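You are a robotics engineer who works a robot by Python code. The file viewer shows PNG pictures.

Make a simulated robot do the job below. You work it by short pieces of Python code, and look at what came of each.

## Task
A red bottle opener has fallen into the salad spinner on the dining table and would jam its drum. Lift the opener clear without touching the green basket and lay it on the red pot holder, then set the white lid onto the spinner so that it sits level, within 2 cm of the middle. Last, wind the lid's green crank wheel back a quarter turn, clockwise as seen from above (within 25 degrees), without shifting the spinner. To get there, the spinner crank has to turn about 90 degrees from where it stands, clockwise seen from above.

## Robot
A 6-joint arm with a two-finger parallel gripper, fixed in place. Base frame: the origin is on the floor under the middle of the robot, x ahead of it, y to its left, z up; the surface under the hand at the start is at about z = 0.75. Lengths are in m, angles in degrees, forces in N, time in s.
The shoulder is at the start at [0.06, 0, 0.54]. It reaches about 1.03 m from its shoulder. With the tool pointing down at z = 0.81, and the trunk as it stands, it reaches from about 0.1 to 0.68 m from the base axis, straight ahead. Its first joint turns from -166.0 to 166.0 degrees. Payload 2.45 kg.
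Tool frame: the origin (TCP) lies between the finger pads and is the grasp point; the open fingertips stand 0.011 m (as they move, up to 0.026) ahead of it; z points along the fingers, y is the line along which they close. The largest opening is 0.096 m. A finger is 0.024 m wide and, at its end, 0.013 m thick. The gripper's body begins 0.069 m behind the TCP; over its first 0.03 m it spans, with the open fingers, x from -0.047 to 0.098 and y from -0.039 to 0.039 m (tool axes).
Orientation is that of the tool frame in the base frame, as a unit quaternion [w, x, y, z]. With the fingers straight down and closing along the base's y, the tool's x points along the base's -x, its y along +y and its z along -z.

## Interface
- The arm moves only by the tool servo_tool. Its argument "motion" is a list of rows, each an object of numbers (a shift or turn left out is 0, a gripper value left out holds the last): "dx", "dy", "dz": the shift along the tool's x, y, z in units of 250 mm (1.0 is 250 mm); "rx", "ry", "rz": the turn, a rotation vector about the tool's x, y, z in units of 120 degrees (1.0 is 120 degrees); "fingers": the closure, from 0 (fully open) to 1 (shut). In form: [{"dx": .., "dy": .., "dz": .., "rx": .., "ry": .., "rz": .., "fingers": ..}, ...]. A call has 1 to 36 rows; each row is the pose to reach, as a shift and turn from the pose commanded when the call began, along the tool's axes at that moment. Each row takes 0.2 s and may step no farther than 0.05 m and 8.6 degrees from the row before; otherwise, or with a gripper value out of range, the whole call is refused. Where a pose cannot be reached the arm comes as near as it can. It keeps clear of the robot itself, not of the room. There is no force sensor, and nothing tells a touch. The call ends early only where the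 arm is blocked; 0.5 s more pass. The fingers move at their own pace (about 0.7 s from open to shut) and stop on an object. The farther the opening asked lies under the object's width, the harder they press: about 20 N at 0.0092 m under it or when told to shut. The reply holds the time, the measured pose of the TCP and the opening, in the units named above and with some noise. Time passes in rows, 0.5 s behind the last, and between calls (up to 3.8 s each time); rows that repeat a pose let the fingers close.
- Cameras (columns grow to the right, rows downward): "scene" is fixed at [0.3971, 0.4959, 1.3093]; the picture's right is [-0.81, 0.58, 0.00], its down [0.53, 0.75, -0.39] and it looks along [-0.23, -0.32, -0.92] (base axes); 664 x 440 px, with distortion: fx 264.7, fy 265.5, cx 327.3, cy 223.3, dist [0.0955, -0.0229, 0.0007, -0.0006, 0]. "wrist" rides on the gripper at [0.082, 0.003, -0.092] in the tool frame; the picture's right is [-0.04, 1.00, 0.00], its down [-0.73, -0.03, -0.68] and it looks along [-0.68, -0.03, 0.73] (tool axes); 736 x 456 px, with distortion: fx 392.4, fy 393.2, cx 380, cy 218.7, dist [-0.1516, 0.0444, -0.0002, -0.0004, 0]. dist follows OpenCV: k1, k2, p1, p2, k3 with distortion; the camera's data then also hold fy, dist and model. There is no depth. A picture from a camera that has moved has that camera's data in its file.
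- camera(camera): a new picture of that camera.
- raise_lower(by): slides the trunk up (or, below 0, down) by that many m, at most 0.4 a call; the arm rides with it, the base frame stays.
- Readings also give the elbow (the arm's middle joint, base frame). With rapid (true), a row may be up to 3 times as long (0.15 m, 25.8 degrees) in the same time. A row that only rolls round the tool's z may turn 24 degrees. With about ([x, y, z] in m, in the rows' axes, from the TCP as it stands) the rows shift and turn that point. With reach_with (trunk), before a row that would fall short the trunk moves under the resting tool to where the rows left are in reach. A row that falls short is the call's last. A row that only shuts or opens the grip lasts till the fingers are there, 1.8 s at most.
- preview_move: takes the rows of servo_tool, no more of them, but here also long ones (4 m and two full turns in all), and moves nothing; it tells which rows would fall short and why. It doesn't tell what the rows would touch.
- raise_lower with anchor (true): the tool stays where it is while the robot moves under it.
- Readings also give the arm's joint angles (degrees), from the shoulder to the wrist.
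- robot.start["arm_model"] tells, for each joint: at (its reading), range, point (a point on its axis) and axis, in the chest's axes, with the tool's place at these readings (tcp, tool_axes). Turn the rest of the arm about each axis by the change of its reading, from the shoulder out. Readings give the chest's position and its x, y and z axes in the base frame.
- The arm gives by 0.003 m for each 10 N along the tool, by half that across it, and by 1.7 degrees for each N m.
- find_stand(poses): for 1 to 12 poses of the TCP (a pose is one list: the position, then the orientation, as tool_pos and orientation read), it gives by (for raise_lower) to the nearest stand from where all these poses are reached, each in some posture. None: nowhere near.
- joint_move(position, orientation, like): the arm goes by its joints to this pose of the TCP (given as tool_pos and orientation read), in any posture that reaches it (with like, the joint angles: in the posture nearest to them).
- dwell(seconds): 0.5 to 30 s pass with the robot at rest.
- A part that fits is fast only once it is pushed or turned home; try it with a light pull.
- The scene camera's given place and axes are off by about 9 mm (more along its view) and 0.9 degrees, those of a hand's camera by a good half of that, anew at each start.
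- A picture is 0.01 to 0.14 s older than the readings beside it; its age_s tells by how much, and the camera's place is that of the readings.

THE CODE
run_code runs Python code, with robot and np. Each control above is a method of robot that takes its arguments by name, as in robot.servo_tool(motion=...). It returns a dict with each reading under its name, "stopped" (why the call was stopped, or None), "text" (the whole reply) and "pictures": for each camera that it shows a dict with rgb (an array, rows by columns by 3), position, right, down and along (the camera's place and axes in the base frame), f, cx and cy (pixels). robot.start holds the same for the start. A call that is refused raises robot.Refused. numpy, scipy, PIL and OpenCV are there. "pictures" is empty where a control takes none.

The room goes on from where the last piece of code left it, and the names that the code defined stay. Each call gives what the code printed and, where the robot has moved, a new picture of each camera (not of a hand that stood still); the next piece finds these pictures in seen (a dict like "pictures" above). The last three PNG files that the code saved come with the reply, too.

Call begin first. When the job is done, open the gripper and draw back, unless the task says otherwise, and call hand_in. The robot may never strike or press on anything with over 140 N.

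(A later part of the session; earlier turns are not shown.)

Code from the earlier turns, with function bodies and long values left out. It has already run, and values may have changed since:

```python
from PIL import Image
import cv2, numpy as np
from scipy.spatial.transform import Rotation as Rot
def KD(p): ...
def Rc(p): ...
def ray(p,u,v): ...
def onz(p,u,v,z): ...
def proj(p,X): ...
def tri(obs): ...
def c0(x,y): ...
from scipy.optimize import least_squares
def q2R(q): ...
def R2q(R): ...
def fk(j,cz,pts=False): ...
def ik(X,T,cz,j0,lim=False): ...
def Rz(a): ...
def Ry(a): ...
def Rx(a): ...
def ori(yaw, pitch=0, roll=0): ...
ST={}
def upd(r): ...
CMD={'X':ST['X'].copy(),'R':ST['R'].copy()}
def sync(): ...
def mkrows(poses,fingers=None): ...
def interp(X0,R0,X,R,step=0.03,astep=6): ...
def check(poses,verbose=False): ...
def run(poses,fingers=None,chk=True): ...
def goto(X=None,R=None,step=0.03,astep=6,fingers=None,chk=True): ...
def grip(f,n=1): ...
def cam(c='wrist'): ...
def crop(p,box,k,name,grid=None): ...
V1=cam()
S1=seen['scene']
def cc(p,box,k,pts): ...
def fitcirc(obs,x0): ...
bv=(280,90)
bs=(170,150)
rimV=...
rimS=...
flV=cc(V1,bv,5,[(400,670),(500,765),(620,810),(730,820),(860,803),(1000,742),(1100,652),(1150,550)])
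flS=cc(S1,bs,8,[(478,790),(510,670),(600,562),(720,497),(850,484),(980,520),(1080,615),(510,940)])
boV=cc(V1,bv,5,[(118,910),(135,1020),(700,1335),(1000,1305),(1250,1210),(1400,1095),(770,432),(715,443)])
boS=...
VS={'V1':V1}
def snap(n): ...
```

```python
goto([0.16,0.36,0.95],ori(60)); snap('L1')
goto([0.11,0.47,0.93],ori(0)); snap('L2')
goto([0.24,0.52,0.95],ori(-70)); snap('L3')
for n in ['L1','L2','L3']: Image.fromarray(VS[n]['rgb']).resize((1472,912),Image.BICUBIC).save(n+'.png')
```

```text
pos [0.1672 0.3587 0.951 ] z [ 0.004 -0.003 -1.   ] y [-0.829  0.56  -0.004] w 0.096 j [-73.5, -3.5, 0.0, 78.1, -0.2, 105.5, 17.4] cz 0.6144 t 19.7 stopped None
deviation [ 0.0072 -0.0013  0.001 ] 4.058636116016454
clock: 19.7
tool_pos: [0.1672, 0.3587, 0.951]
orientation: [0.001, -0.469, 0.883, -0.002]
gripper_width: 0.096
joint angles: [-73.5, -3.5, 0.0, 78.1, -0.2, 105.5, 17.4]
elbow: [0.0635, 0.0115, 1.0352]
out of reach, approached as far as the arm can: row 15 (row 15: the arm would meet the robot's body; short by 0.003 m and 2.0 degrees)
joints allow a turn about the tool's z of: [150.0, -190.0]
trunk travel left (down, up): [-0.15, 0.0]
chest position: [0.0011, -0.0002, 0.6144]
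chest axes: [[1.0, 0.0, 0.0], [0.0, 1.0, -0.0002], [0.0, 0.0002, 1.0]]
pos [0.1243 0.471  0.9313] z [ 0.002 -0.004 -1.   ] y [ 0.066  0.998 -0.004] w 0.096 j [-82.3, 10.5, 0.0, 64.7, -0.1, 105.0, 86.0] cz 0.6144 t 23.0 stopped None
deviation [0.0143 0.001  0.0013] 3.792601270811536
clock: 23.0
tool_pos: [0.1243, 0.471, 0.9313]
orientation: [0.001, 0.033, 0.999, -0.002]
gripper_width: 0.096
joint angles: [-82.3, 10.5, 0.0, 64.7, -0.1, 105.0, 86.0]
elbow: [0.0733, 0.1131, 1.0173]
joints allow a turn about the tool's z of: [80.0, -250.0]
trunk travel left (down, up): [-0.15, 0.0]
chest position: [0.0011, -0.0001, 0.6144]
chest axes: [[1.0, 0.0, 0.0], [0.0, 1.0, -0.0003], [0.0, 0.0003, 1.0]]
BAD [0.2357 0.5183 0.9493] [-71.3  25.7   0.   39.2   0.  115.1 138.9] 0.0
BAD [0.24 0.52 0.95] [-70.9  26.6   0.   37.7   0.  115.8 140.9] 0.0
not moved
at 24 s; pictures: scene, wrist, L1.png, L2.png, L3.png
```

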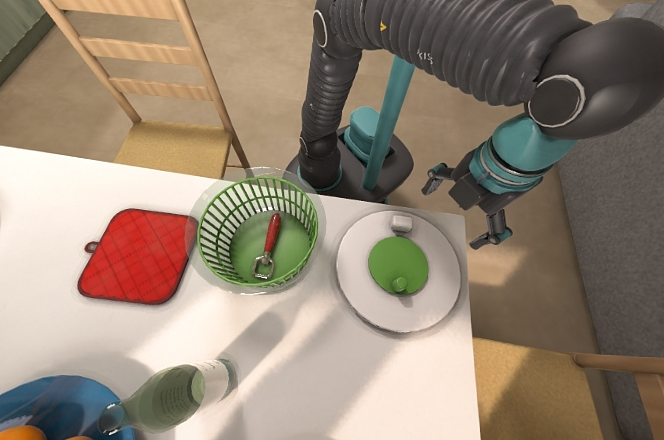

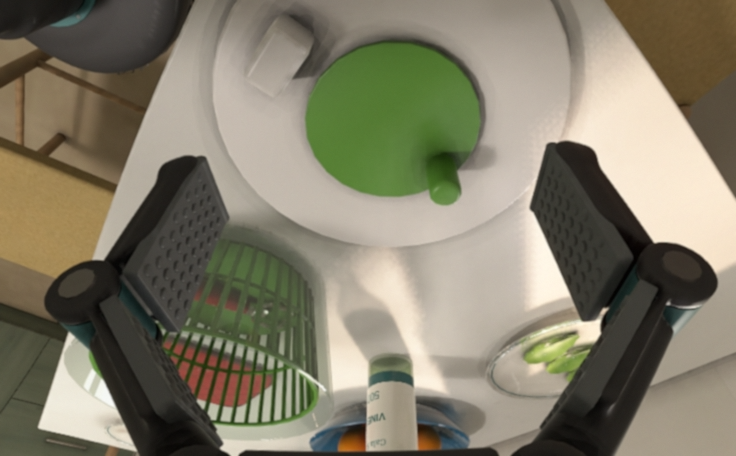

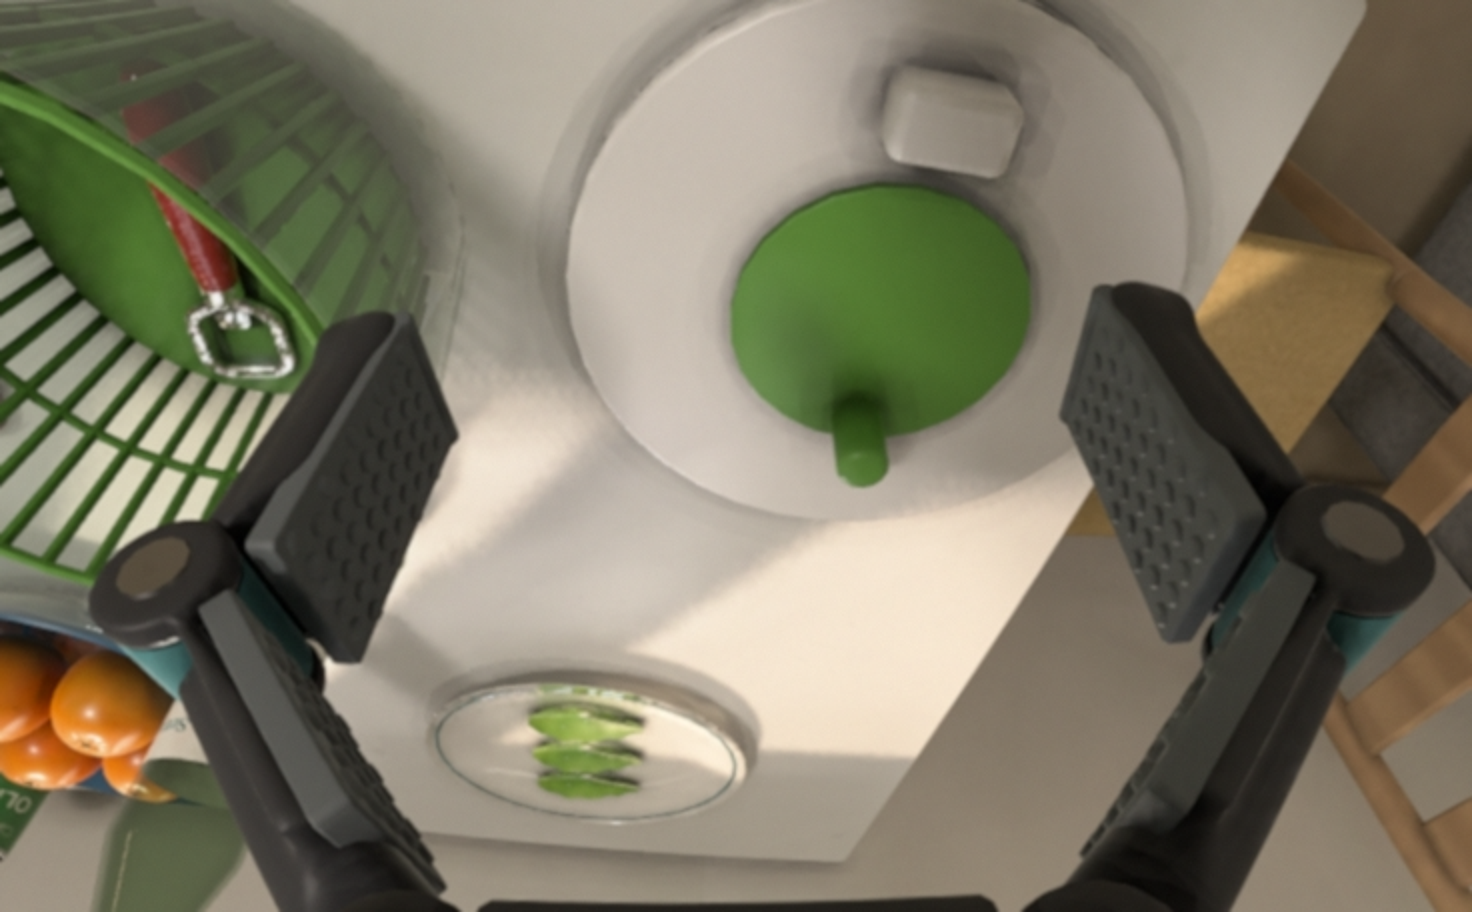

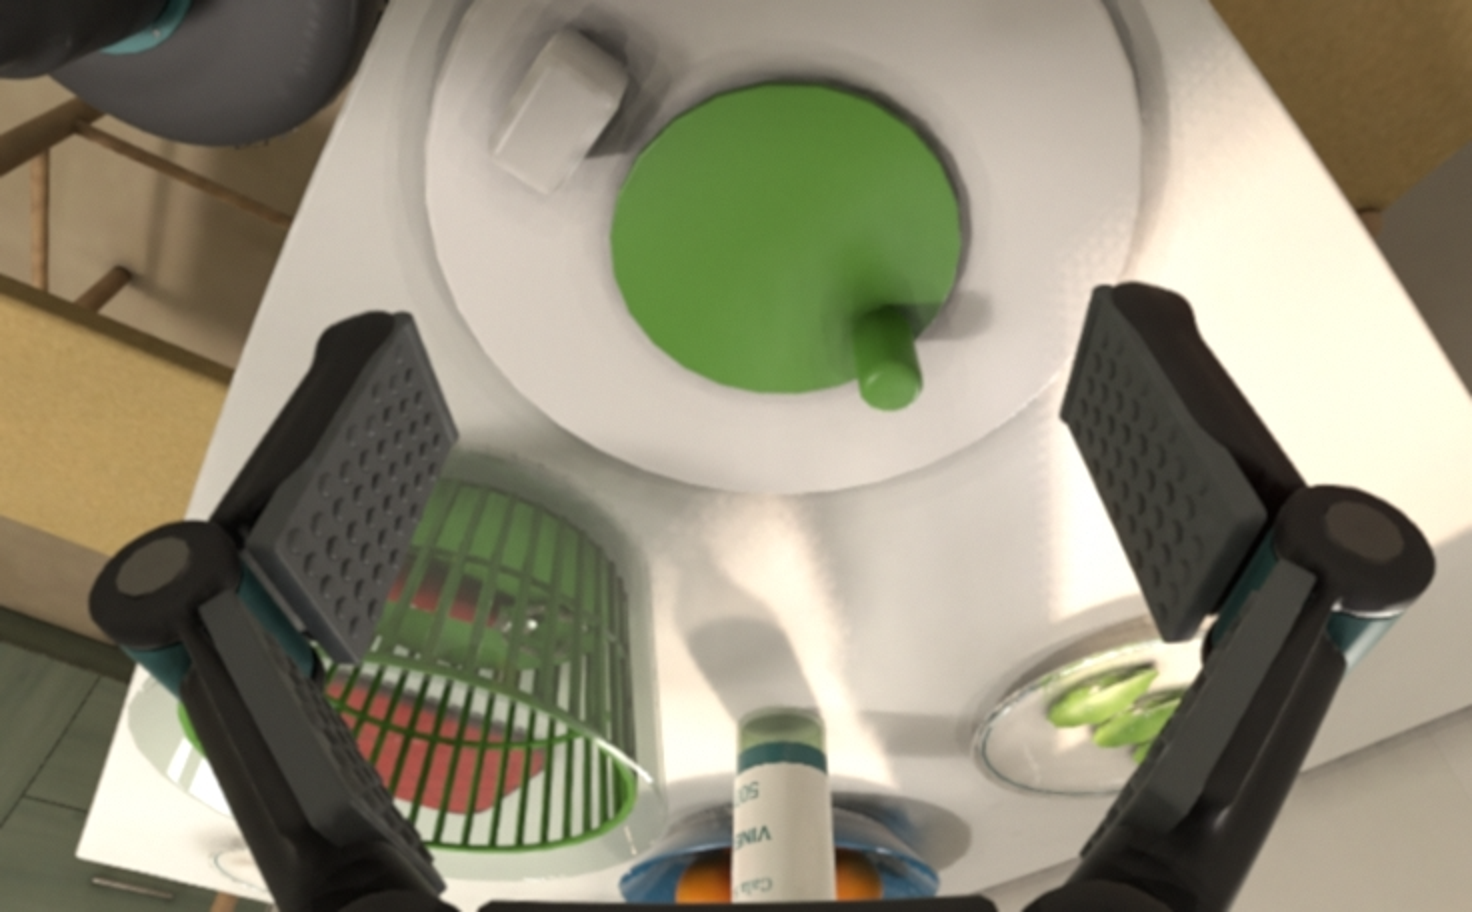

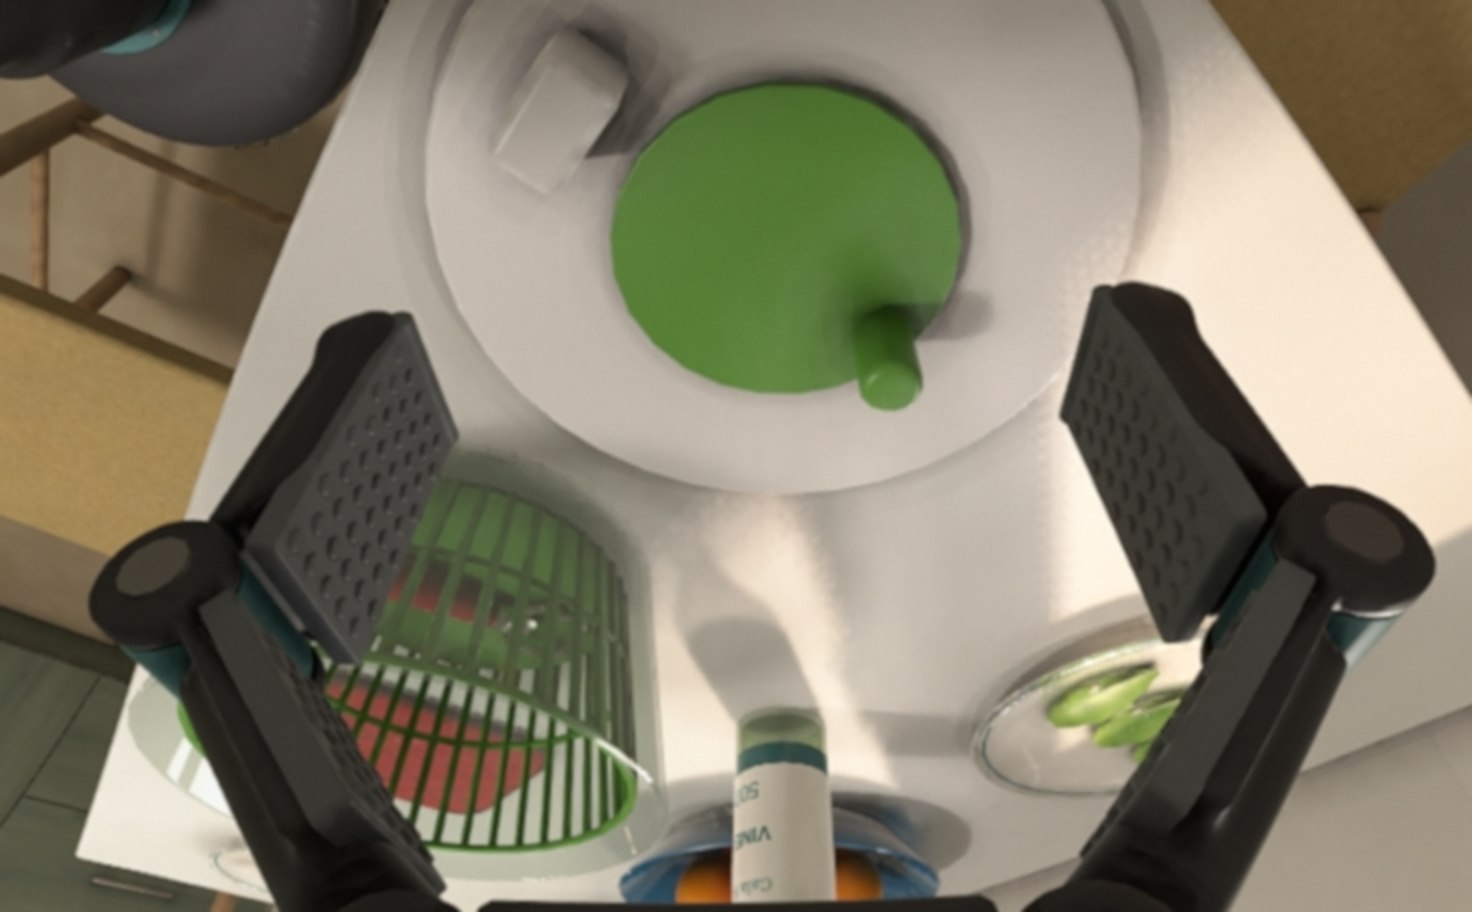

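```python
def run(poses,fingers=None,chk=True):
    if chk and not check(poses): raise RuntimeError('not moved')
    for i in range(0,len(poses),36):
        ch=poses[i:i+36]
        r=robot.servo_tool(motion=mkrows(ch,fingers)); upd(r)
        CMD['X'],CMD['R']=ch[-1][0].copy(),ch[-1][1].copy()
        e=np.linalg.norm(ST['X']-CMD['X']); ea=np.degrees(Rot.from_matrix(ST['R'].T@CMD['R']).magnitude())
        if r['stopped'] or 'out of reach' in r['text']:
            print(r['text']); sync(); raise RuntimeError('short')
        if e>0.003 or ea>1.2: print('deviation',ST['X']-CMD['X'],ea)
    return r
def snap(n):
    r=robot.dwell(seconds=0.5)
    p=robot.camera(camera='wrist')['pictures']['wrist']
    p['X']=np.array(r['tool_pos']); p['R']=q2R(r['orientation'])
    VS[n]=p; return p
def show(*ns):
    for n in ns: Image.fromarray(VS[n]['rgb']).resize((1472,912),Image.BICUBIC).save(n+'.png')
sync()
goto([0.20,0.53,0.92],ori(-80)); snap('L3')
goto([0.28,0.40,0.96],ori(30)); 
goto([0.29,0.39,0.96],ori(135)); snap('L4')
goto([0.33,0.35,0.98],ori(30));
goto([0.43,0.325,0.985],ori(-125,8)); snap('D')
show('L3','L4','D')
```

```text
pos [0.1998 0.53   0.9213] z [-0.003 -0.    -1.   ] y [ 0.986  0.168 -0.003] w 0.096 j [-75.1, 22.6, 0.0, 48.8, 0.3, 108.6, 155.5] cz 0.6144 t 27.3 stopped None
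pos [0.2805 0.3997 0.9597] z [-0.002  0.001 -1.   ] y [-0.499  0.867  0.002] w 0.096 j [-61.0, 9.1, 0.0, 62.0, 0.2, 108.8, 31.2] cz 0.6144 t 32.4 stopped None
pos [0.2897 0.3884 0.9599] z [-0.005  0.004 -1.   ] y [-0.709 -0.705  0.   ] w 0.096 j [-59.2, 8.5, 0.0, 62.7, 0.3, 108.7, -75.4] cz 0.6144 t 36.7 stopped None
pos [0.331  0.3477 0.9797] z [-0.004  0.007 -1.   ] y [-0.495  0.869  0.008] w 0.096 j [-52.0, 8.2, 0.0, 59.8, 0.3, 111.8, 22.4] cz 0.6144 t 41.5 stopped None
BAD [0.3608 0.3423 0.9815] [-50.1  12.1   0.   54.4  -3.1 115.2  66.4] 0.0
BAD [0.3646 0.3413 0.9817] [-49.7  12.6   0.   53.6  -3.4 115.8  71.9] 0.0
BAD [0.3685 0.3404 0.9819] [-49.4  13.2   0.   52.8  -3.6 116.4  77.3] 0.0
BAD [0.3723 0.3394 0.9821] [-49.   13.8   0.   51.9  -3.8 117.   82.8] 0.0
BAD [0.3762 0.3385 0.9823] [-48.7  14.5   0.   51.   -4.  117.7  88.3] 0.0
BAD [0.38   0.3375 0.9825] [-48.3  15.1   0.   50.1  -4.2 118.4  93.8] 0.0
BAD [0.3838 0.3365 0.9827] [-47.9  15.8   0.   49.1  -4.2 119.1  99.3] 0.0
BAD [0.3877 0.3356 0.9829] [-47.4  16.5   0.   48.   -4.3 119.8 104.8] 0.0
BAD [0.3915 0.3346 0.9831] [-47.   17.2   0.   47.   -4.3 120.6 110.2] 0.0
BAD [0.3954 0.3337 0.9833] [-46.6  17.9   0.   45.9  -4.3 121.3 115.7] 0.0
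BAD [0.3992 0.3327 0.9835] [-46.1  18.7   0.   44.7  -4.2 122.1 121.2] 0.0
BAD [0.4031 0.3317 0.9837] [-45.6  19.4   0.   43.6  -4.1 122.9 126.8] 0.0
BAD [0.4069 0.3308 0.9838] [-45.2  20.2   0.   42.3  -3.9 123.7 132.3] 0.0
BAD [0.4108 0.3298 0.984 ] [-44.7  21.    0.   41.1  -3.8 124.5 137.8] 0.0
BAD [0.4146 0.3288 0.9842] [-44.2  21.8   0.   39.8  -3.5 125.3 143.4] 0.0
BAD [0.4185 0.3279 0.9844] [-43.7  22.6   0.   38.5  -3.3 126.  149. ] 0.0
BAD [0.4223 0.3269 0.9846] [-43.1  23.4   0.   37.1  -3.  126.8 154.6] 0.0
BAD [0.4262 0.326  0.9848] [-42.6  24.2   0.   35.7  -2.6 127.6 160.2] 0.0
BAD [0.4285 0.3254 0.9849] [-42.3  24.7   0.   34.9  -2.4 128.1 163.5] 0.0
BAD [0.43  0.325 0.985] [-42.1  25.1   0.   34.3  -2.3 128.4 165.8] 0.0
Traceback (most recent call last):
  File "code9", line 25, in <module>
    goto([0.43,0.325,0.985],ori(-125,8)); snap('D')
    ~~~~^^^^^^^^^^^^^^^^^^^^^^^^^^^^^^^^
  File "code4", line 39, in goto
    return run(interp(CMD['X'],CMD['R'],X,R,step,astep),fingers,chk)
  File "code9", line 3, in run
    if chk and not check(poses): raise RuntimeError('not moved')
                                 ^^^^^^^^^^^^^^^^^^^^^^^^^^^^^^^
RuntimeError: not moved
at 42 s; pictures: scene, wrist
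```

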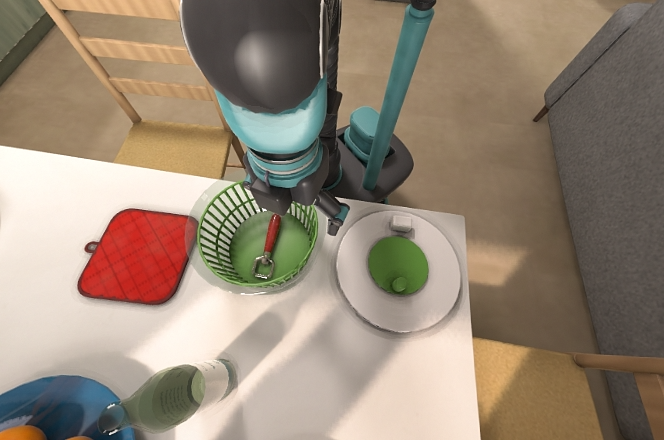

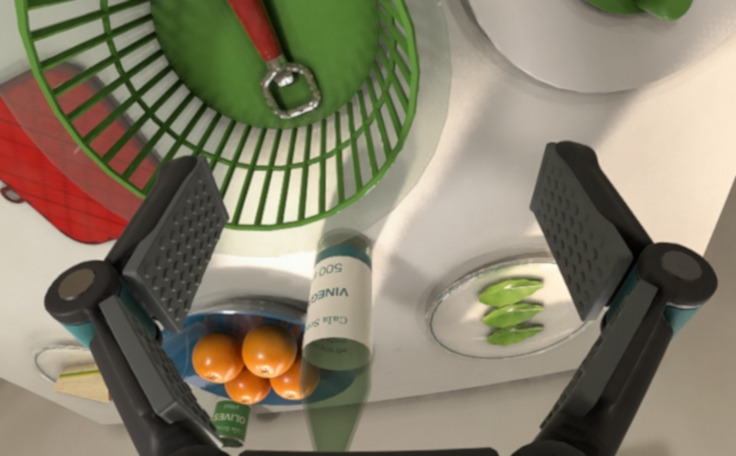

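```python
snap('C')
goto([0.43,0.32,0.975],ori(-125,-10)); snap('D')
show('L3','L4','D')
```

```text
pos [0.4305 0.3195 0.9741] z [ 0.094  0.143 -0.985] y [ 0.818 -0.575 -0.005] w 0.096 j [-39.4, 9.3, 0.0, 59.9, 3.0, 101.3, 165.4] cz 0.6144 t 48.0 stopped None
at 49 s; pictures: scene, wrist, L3.png, L4.png, D.png
```

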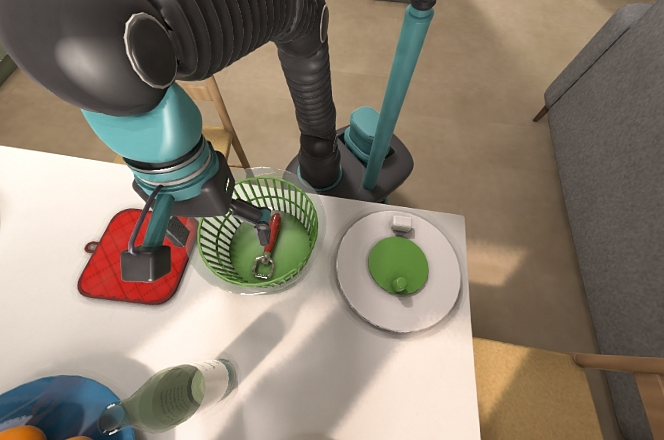

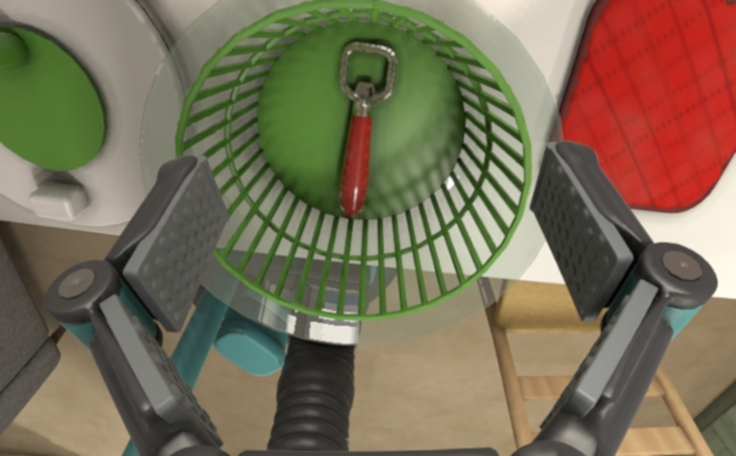

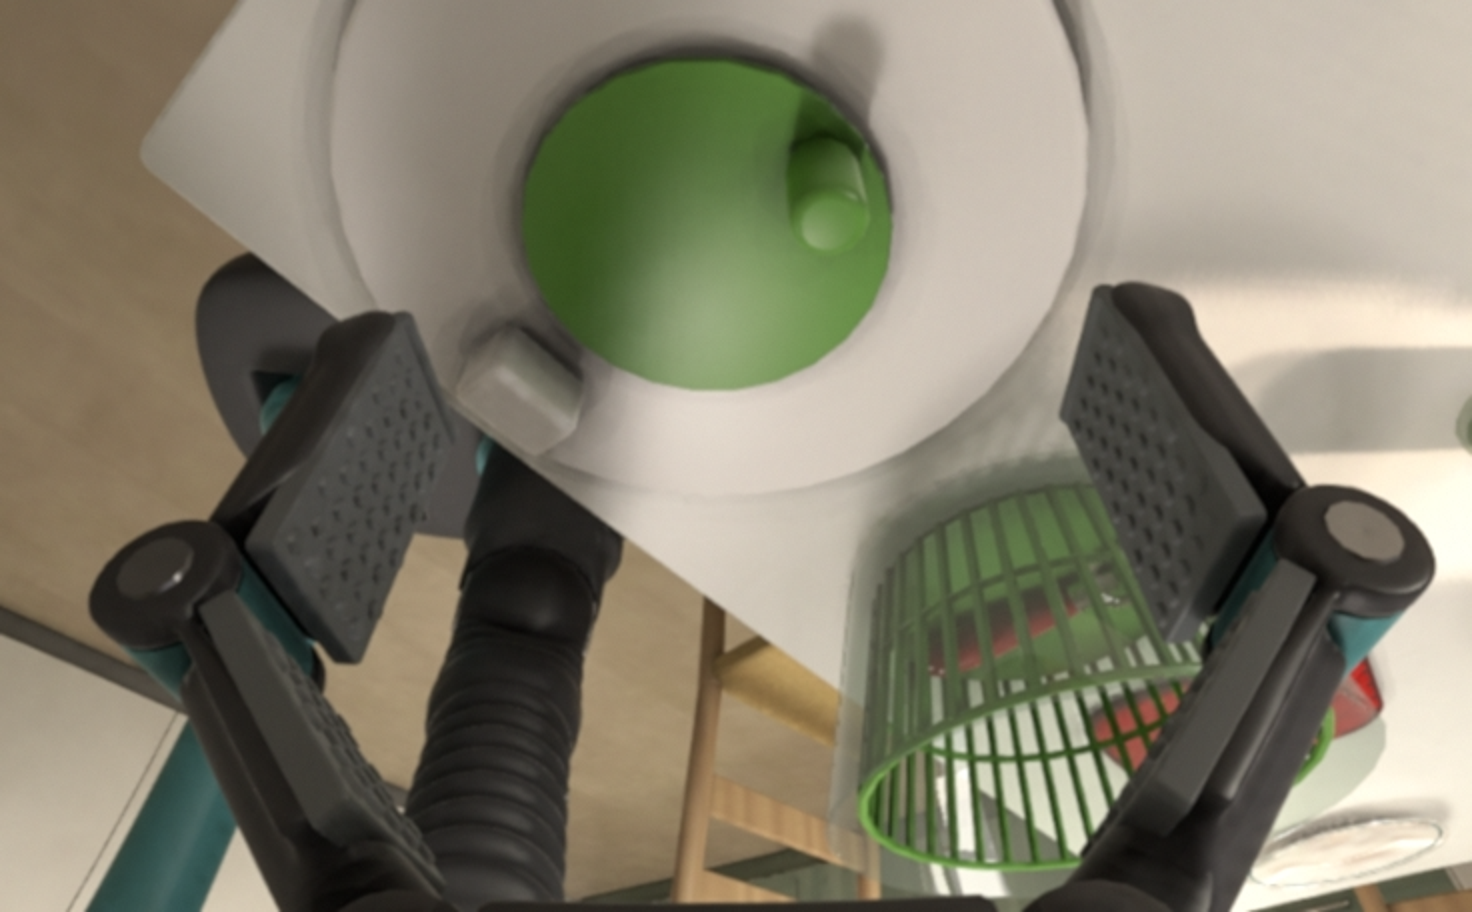

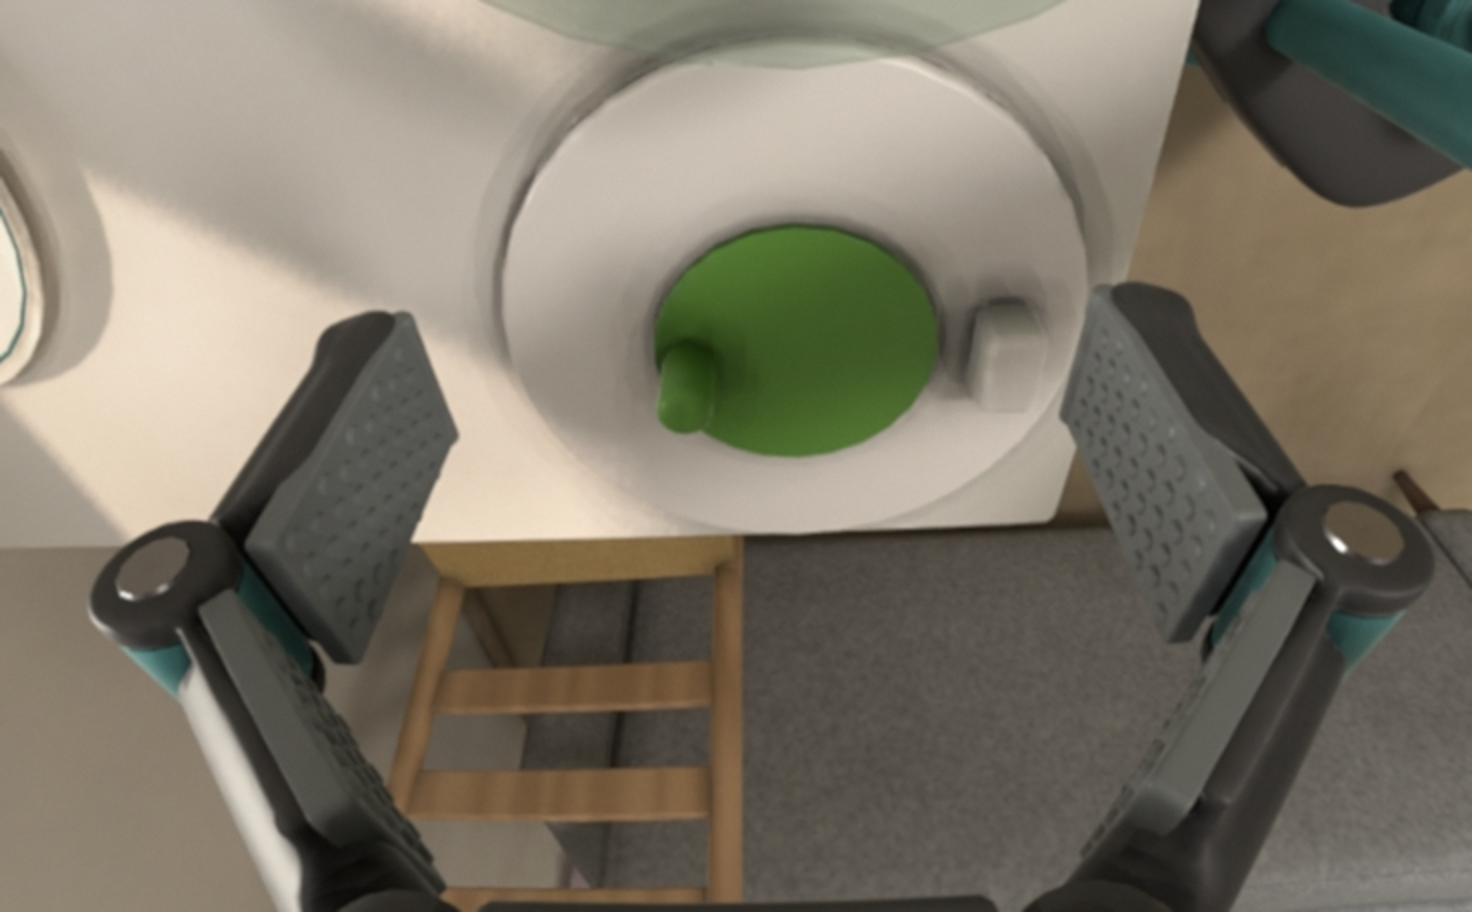

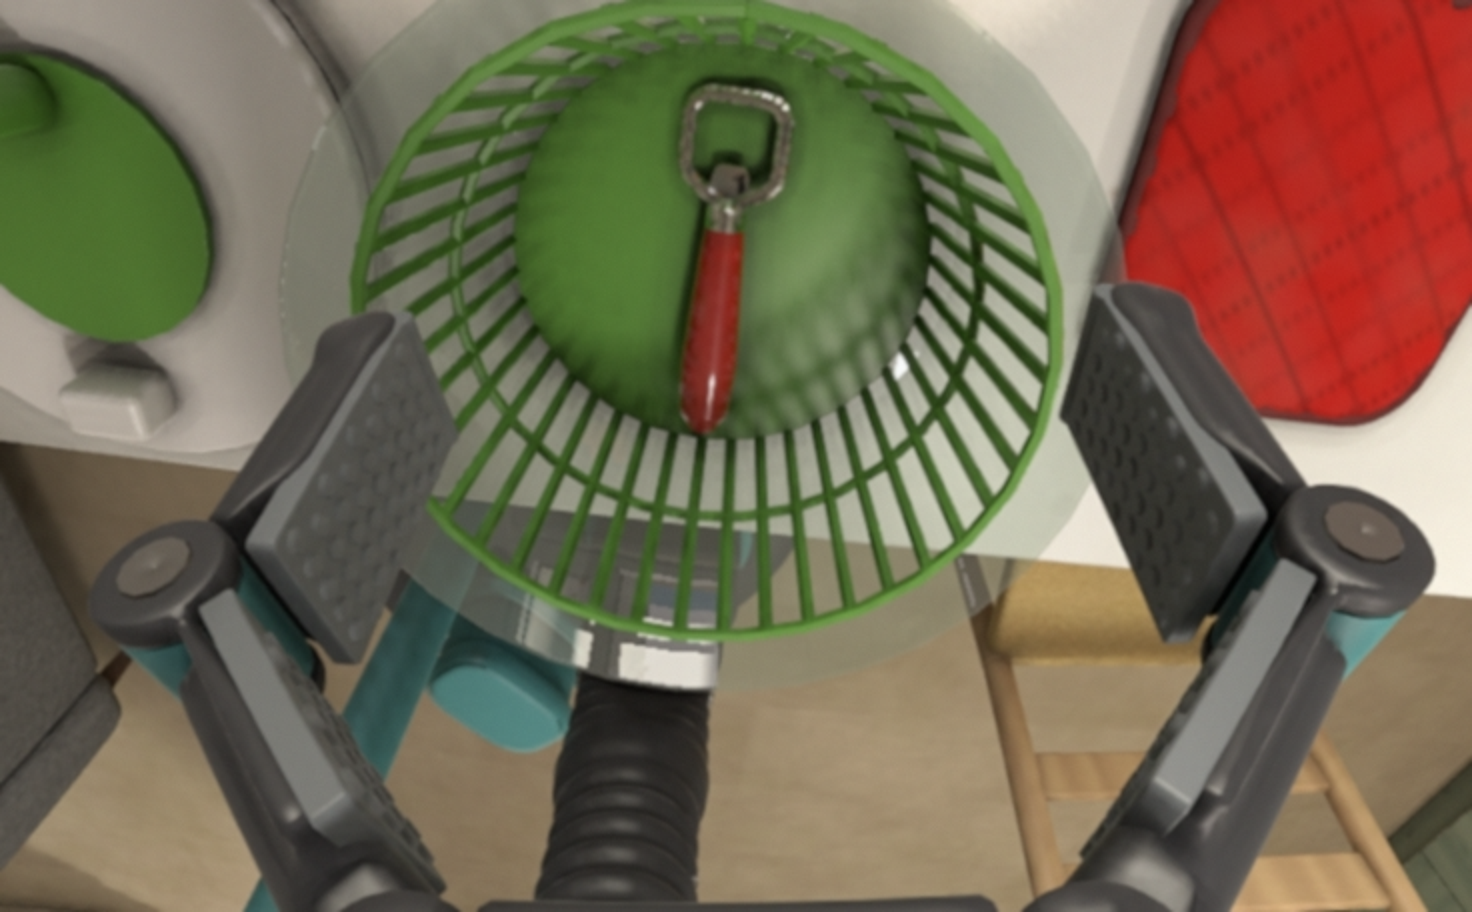

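```python
VS['S']=S1
def P2(n,pts): return [(n,(x+.5)/2-.5,(y+.5)/2-.5) for x,y in pts]
def nm(n,l): return [(n,u,v) for _,u,v in l]
CIR={
'rim':nm('V1',rimV)+nm('S',rimS)
 +P2('E',[(473,400),(490,325),(560,225),(670,165),(805,146),(950,175),(1050,248),(1085,480),(1030,545),(930,603),(800,632),(660,612),(560,560),(495,485)])
 +P2('A',[(461,300),(482,200),(560,105),(670,42),(785,20),(910,40),(1020,100),(1090,195),(1111,270),(1050,445),(940,528),(790,562),(650,540),(540,475),(478,390)])
 +P2('B',[(426,310),(447,220),(520,130),(620,74),(740,55),(860,72),(970,130),(1045,220),(1063,310),(1035,420),(950,510),(850,560),(740,576),(620,555),(510,490),(445,405)])
 +P2('D',[(358,290),(385,190),(460,90),(570,30),(700,7),(840,30),(950,100),(1025,200),(1056,320),(1035,440),(960,545),(860,610),(730,636),(600,622),(500,572),(440,515)]),
'floor':nm('V1',flV)+nm('S',flS)
 +P2('E',[(586,260),(603,340),(660,397),(770,430),(880,405),(955,330),(983,250)])
 +P2('A',[(578,190),(600,270),(660,335),(780,369),(890,338),(955,270),(980,180)])
 +P2('B',[(548,210),(575,290),(640,353),(740,381),(850,355),(920,290),(946,200)])
 +P2('D',[(516,230),(540,335),(610,405),(730,438),(840,405),(910,325),(930,235)]),
'bowl':nm('V1',boV)+nm('S',boS)
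 +P2('A',[(392,280),(410,195),(470,95),(1050,42),(1140,135),(1180,250),(890,597),(1000,550),(600,570),(480,500)])
 +P2('B',[(360,290),(385,190),(460,95),(1030,105),(1110,210),(740,620),(960,570),(540,575),(440,505)])
 +P2('D',[(280,290),(305,165),(370,65),(990,40),(1080,140),(1120,235),(690,688),(850,672),(1000,590),(500,640)]),
'lid':P2('L1',[(567,270),(600,150),(680,55),(1100,60),(1170,160),(1187,250),(850,520),(700,490),(600,390)])
 +P2('L2',[(426,170),(440,70),(470,330),(580,440),(780,493),(950,460),(1060,370),(1140,180),(1130,70)])
 +P2('L3',[(332,150),(345,40),(360,280),(720,495),(900,455),(1030,330),(1087,150),(1070,40)])
 +P2('L4',[(502,300),(530,185),(620,95),(950,75),(1040,150),(1087,270),(800,533),(620,490),(530,395),(980,480)]),
}
from scipy import ndimage as ndi
def wheelpts(n,seed,excl):
    im=VS[n]['rgb'].astype(float); g=(im[...,1]-0.5*(im[...,0]+im[...,2]))
    G=cv2.resize(g,None,fx=4,fy=4,interpolation=cv2.INTER_CUBIC)
    lab,_=ndi.label(G>0.5*np.median(g[seed[1]-8:seed[1]+8,seed[0]-8:seed[0]+8]))
    m=(lab==lab[seed[1]*4,seed[0]*4]).astype(np.uint8)
    c=max(cv2.findContours(m,cv2.RETR_EXTERNAL,cv2.CHAIN_APPROX_NONE)[0],key=len)[:,0]
    c=(c[::len(c)//36]+.5)/4-.5
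    return [(n,u,v) for u,v in c if np.hypot(u-excl[0],v-excl[1])>excl[2] and 2<u<733 and v>2]
CIR['wheel']=wheelpts('L1',(440,140),(430,225,25))+wheelpts('L2',(390,110),(445,185,28))+wheelpts('L3',(320,110),(420,85,35))+wheelpts('L4',(400,170),(340,200,25))+wheelpts('S',(398,260),(400,288,10))
PTS={
'neck':P2('E',[(740,301)])+P2('A',[(780,266)])+P2('B',[(792,251)])+P2('D',[(725,233)])+nm('V1',cc(V1,bv,5,[(718,652)]))+nm('S',cc(S1,bs,8,[(780,812)])),
'tip':P2('E',[(630,317)])+P2('A',[(783,350)])+P2('B',[(885,285)])+P2('D',[(740,94)])+nm('V1',cc(V1,bv,5,[(622,778)]))+nm('S',cc(S1,bs,8,[(732,1012)]))+P2('L1',[(255,372)]),
'end':P2('E',[(955,272)])+P2('A',[(777,50)])+P2('B',[(585,188)])+P2('D',[(705,430)])+nm('S',cc(S1,bs,8,[(858,508)])),
'loop':[('V1',86,133),('S',*c0(127,428))]+P2('A',[(112,350)])+P2('B',[(638,656)]),
'corner':[('S',*c0(1620,302))]+P2('L1',[(1368,8)])+P2('L3',[(137,155)])+P2('L4',[(1054,521)])+P2('E',[(1073,689)]),
'knob':[('S',*c0(1362,570))]+P2('L1',[(862,464)])+P2('L2',[(891,385)])+P2('L3',[(833,222)])+P2('L4',[(683,412)])+P2('A',[(1391,346)])+P2('E',[(801,704)]),
}
def corr(p,x,scene=False):
    q=dict(p);R=Rc(p);R2=R@Rot.from_rotvec(x[3:6]).as_matrix()
    q['position']=np.array(p['position'])+R@x[:3];q['right'],q['down'],q['along']=R2.T;return q
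cn=list(CIR);pn=list(PTS)
x0=np.r_[np.zeros(12),[.39,.28,.871,.104],[.39,.28,.765,.087],[.39,.28,.885,.12],[.2,.47,.78,.12],[.2,.47,.79,.055],[.4,.29,.777],[.436,.328,.77],[.336,.229,.777],[.69,.06,.752],[0,.468,.75],[.238,.5,.82]]
NRM={}
def nrm(n,u,v):
    if (n,u,v) not in NRM:
        K,D=KD(VS[n]);NRM[n,u,v]=np.r_[cv2.undistortPointsIter(np.array([[[u,v]]],float),K,D,None,None,(3,100,1e-9))[0,0],1]
    return NRM[n,u,v]
def resid(x,det=False):
    C={n:corr(p,x[6:12] if n=='S' else x[:6]) for n,p in VS.items()};RR={n:Rc(C[n]) for n in C}
    out={}
    for i,k in enumerate(cn):
        c=x[12+4*i:16+4*i];e=[]
        for n,u,v in CIR[k]:
            o=C[n]['position'];m=nrm(n,u,v);d=RR[n]@m;X=o+d*(c[2]-o[2])/d[2]
            a=(X-c[:3]);a/=np.linalg.norm(a);Xc=c[:3]+a*c[3];t=np.array([-a[1],a[0],0])
            nn=RR[n].T@np.cross(Xc-o,t);e.append(nn@m/np.hypot(nn[0],nn[1])*C[n]['f'])
        out[k]=np.array(e)
    for i,k in enumerate(pn):
        X=x[12+4*len(cn)+3*i:][:3];e=[]
        for n,u,v in PTS[k]:
            Y=RR[n].T@(X-C[n]['position']);e+=list((Y[:2]/Y[2]-nrm(n,u,v)[:2])*C[n]['f'])
        out[k]=np.array(e)
    if det: return out
    return np.r_[np.concatenate(list(out.values())),x[:3]/0.004,x[3:6]/0.007,x[6:9]/0.007,x[9:12]/0.012]
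sol=least_squares(resid,x0,loss='soft_l1',x_scale=0.01);xs=sol.x
print('hand',xs[:3],np.degrees(xs[3:6]),'scene',xs[6:9],np.degrees(xs[9:12]))
d=resid(xs,True)
for i,k in enumerate(cn): print(k,xs[12+4*i:16+4*i],d[k].std().round(2))
for i,k in enumerate(pn): print(k,xs[12+4*len(cn)+3*i:][:3],d[k].round(1))
print('sd',np.sqrt(np.diag(np.linalg.inv(sol.jac.T@sol.jac))))
```

```text
hand [0.0002 0.0078 0.0118] [0.2616 0.2242 0.4287] scene [ 0.0021 -0.0038 -0.0049] [0.0618 0.9426 0.1157]
rim [0.3822 0.2827 0.8755 0.1018] 1.35
floor [0.3822 0.2833 0.77   0.0844] 0.9
bowl [0.3826 0.2827 0.8872 0.1183] 1.33
lid [0.1923 0.4739 0.7769 0.1239] 1.7
wheel [0.192  0.4742 0.7842 0.0593] 2.21
neck [0.3954 0.2957 0.7816] [-0.   0.6 -0.2  0.1 -3.2  1.7 -0.6 -1.9  1.2 -1.6 -0.4  0.6]
tip [0.4302 0.3308 0.7752] [-0.4  0.  -0.3  0.9  1.1 -0.1 -0.7 -0.1  0.7 -1.   0.1 -0.1 -2.  -1.5]
end [0.3327 0.2342 0.7873] [-0.5 -0.7 -0.6  4.  -2.3 -1.1 -2.5  0.2 -0.3 -0.5]
loop [0.6735 0.0714 0.7605] [ 0.1 -0.3  0.5  0.2 -0.4  1.  -0.1 -0.5]
corner [-0.0151  0.4764  0.7568] [-0.7  0.9 -0.2 -1.7 -0.2  0.3 -3.8  0.4 -3.5  1.2]
knob [0.2238 0.5049 0.8184] [ 0.8  0.2  0.5  0.  -0.9  1.3 -1.1 -1.1  1.4 -1.1 -1.1  3.3 -0.   1.2]
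sd [0.0005 0.0014 0.0018 0.0018 0.0018 0.0022 0.0026 0.0034 0.0022 0.0061
 0.0044 0.0024 0.0002 0.0002 0.002  0.0003 0.0003 0.0003 0.0022 0.0006
 0.0003 0.0002 0.0021 0.0004 0.0003 0.0003 0.0019 0.0004 0.0001 0.0001
 0.0019 0.0002 0.0005 0.0007 0.0023 0.0005 0.0005 0.0022 0.0007 0.0007
 0.0024 0.0017 0.0011 0.0026 0.0011 0.0009 0.0022 0.0006 0.0006 0.0021]
at 49 s; pictures: none, as the robot has not moved
```

```python
def toolcam(p):
    q=dict(p);q['position']=p['R'].T@(np.array(p['position'])-p['X']);q['right'],q['down'],q['along']=(p['R'].T@Rc(p)).T;return q
for n in ['V1','E','A','B','L1','L2','L3','L4','C','D']:
    t=toolcam(VS[n]);print(n,t['position'],t['right'],t['along'])
T0=toolcam(VS['D'])
crop(VS['D'],(40,130,260,350),5,'a.png');crop(VS['D'],(510,120,730,340),5,'b.png')
for T in [T0,corr(T0,xs[:6])]:
    print(T['position'])
    for (u,v),y in [((410,315),-.048),((458,435),-.048),((1095,290),.048),((1061,415),.048),((272,548),-.048),((360,660),-.048),((1232,520),.048),((1168,640),.048)]:
        o,d=ray(T,u/2,v/2);print((u,v),o+d*(y-o[1])/d[1])
```

```text
V1 [ 0.0802  0.0027 -0.0913] [-0.04    0.9992  0.0001] [-0.6791 -0.0273  0.7335]
E [ 0.0816  0.0032 -0.0935] [-0.0415  0.9991  0.0001] [-0.6811 -0.0283  0.7316]
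A [ 0.0831  0.0034 -0.0922] [-0.0358  0.9994 -0.0007] [-0.6789 -0.0238  0.7339]
B [ 0.0811  0.0046 -0.0933] [-0.0381  0.9993  0.0021] [-0.6768 -0.0273  0.7356]
L1 [ 0.0808  0.0022 -0.0933] [-0.0391  0.9992 -0.0013] [-0.6787 -0.0256  0.734 ]
L2 [ 0.0809  0.0038 -0.0925] [-0.0378  0.9993  0.0013] [-0.6772 -0.0265  0.7353]
L3 [ 0.0829  0.0043 -0.0927] [-0.0426  0.9991  0.0004] [-0.678  -0.0292  0.7345]
L4 [ 0.0821  0.001  -0.0939] [-0.0387  0.9993  0.001 ] [-0.6785 -0.027   0.7341]
C [ 0.0817  0.0046 -0.093 ] [-0.0423  0.9991 -0.0001] [-0.6785 -0.0287  0.734 ]
D [ 0.0828  0.0041 -0.0934] [-0.0412  0.9991 -0.0015] [-0.6775 -0.0268  0.7351]
[ 0.0828  0.0041 -0.0934]
(410, 315) [ 0.0245 -0.048  -0.0023]
(458, 435) [ 0.0011 -0.048  -0.0019]
(1095, 290) [ 0.025   0.048  -0.0029]
(1061, 415) [ 0.0022  0.048  -0.0029]
(272, 548) [ 0.0256 -0.048  -0.0457]
(360, 660) [ 0.0033 -0.048  -0.0449]
(1232, 520) [ 0.0259  0.048  -0.0457]
(1168, 640) [ 0.0056  0.048  -0.0462]
[ 0.0691  0.0037 -0.09  ]
(410, 315) [ 0.0111 -0.048   0.0022]
(458, 435) [-0.0124 -0.048   0.0025]
(1095, 290) [ 0.0118  0.048  -0.0001]
(1061, 415) [-0.011   0.048   0.0001]
(272, 548) [ 0.0124 -0.048  -0.0417]
(360, 660) [-0.0098 -0.048  -0.0409]
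(1232, 520) [ 0.0121  0.048  -0.0423]
(1168, 640) [-0.0083  0.048  -0.0427]
at 49 s; pictures: a.png, b.png
```

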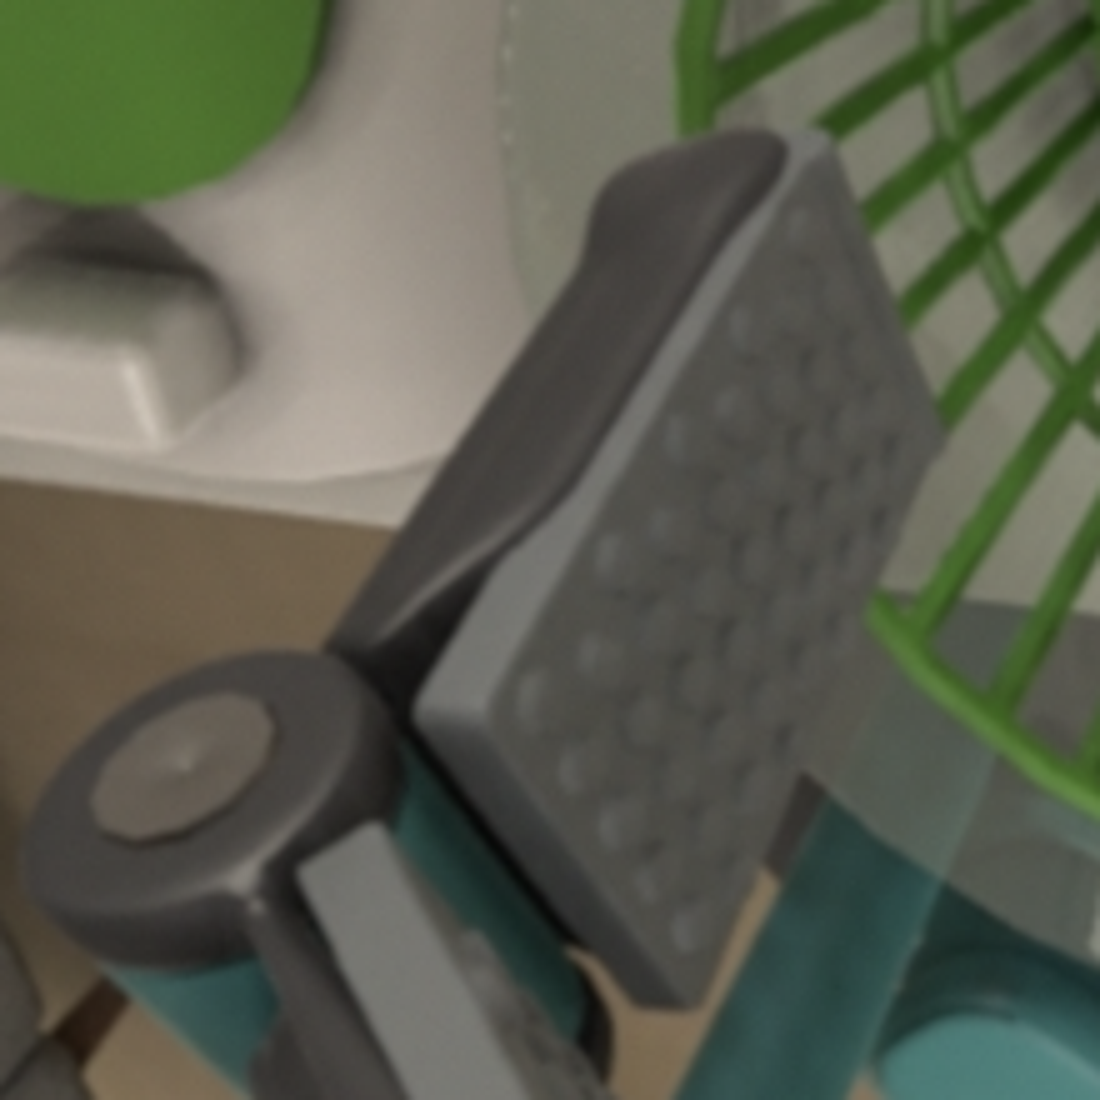

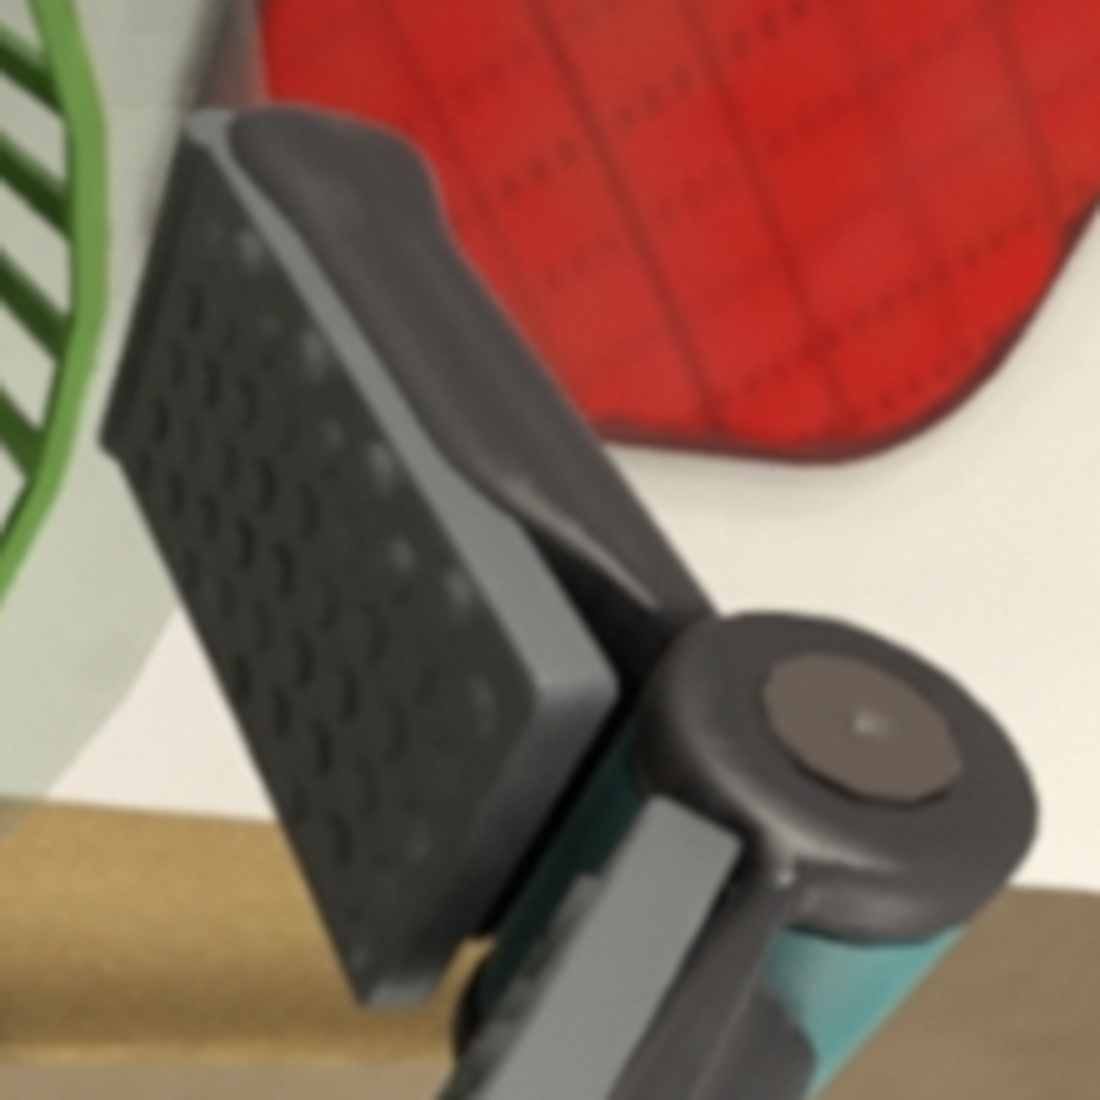

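```python
for f,n in [(0.55,'F55'),(0.8,'F80')]:
    grip(f); snap(n)
grip(0.55)
a=np.hstack([VS[n]['rgb'][60:400,220:540] for n in ['F55','F80']])
Image.fromarray(a).resize((a.shape[1]*3,a.shape[0]*3),Image.BICUBIC).save('a.png')
```

```text
pos [0.4297 0.319  0.9748] z [ 0.096  0.144 -0.985] y [ 0.819 -0.574 -0.004] w 0.0438 j [-39.5, 9.4, 0.0, 59.7, 2.9, 101.4, 165.4] cz 0.6144 t 49.7 stopped None
pos [0.4297 0.3183 0.9754] z [ 0.096  0.144 -0.985] y [ 0.819 -0.574 -0.004] w 0.0195 j [-39.5, 9.3, 0.0, 59.9, 2.9, 101.4, 165.4] cz 0.6144 t 51.0 stopped None
pos [0.4301 0.3183 0.9752] z [ 0.096  0.144 -0.985] y [ 0.819 -0.574 -0.004] w 0.0434 j [-39.4, 9.3, 0.0, 59.8, 2.9, 101.4, 165.4] cz 0.6144 t 52.3 stopped None
at 52 s; pictures: scene, wrist, a.png
```

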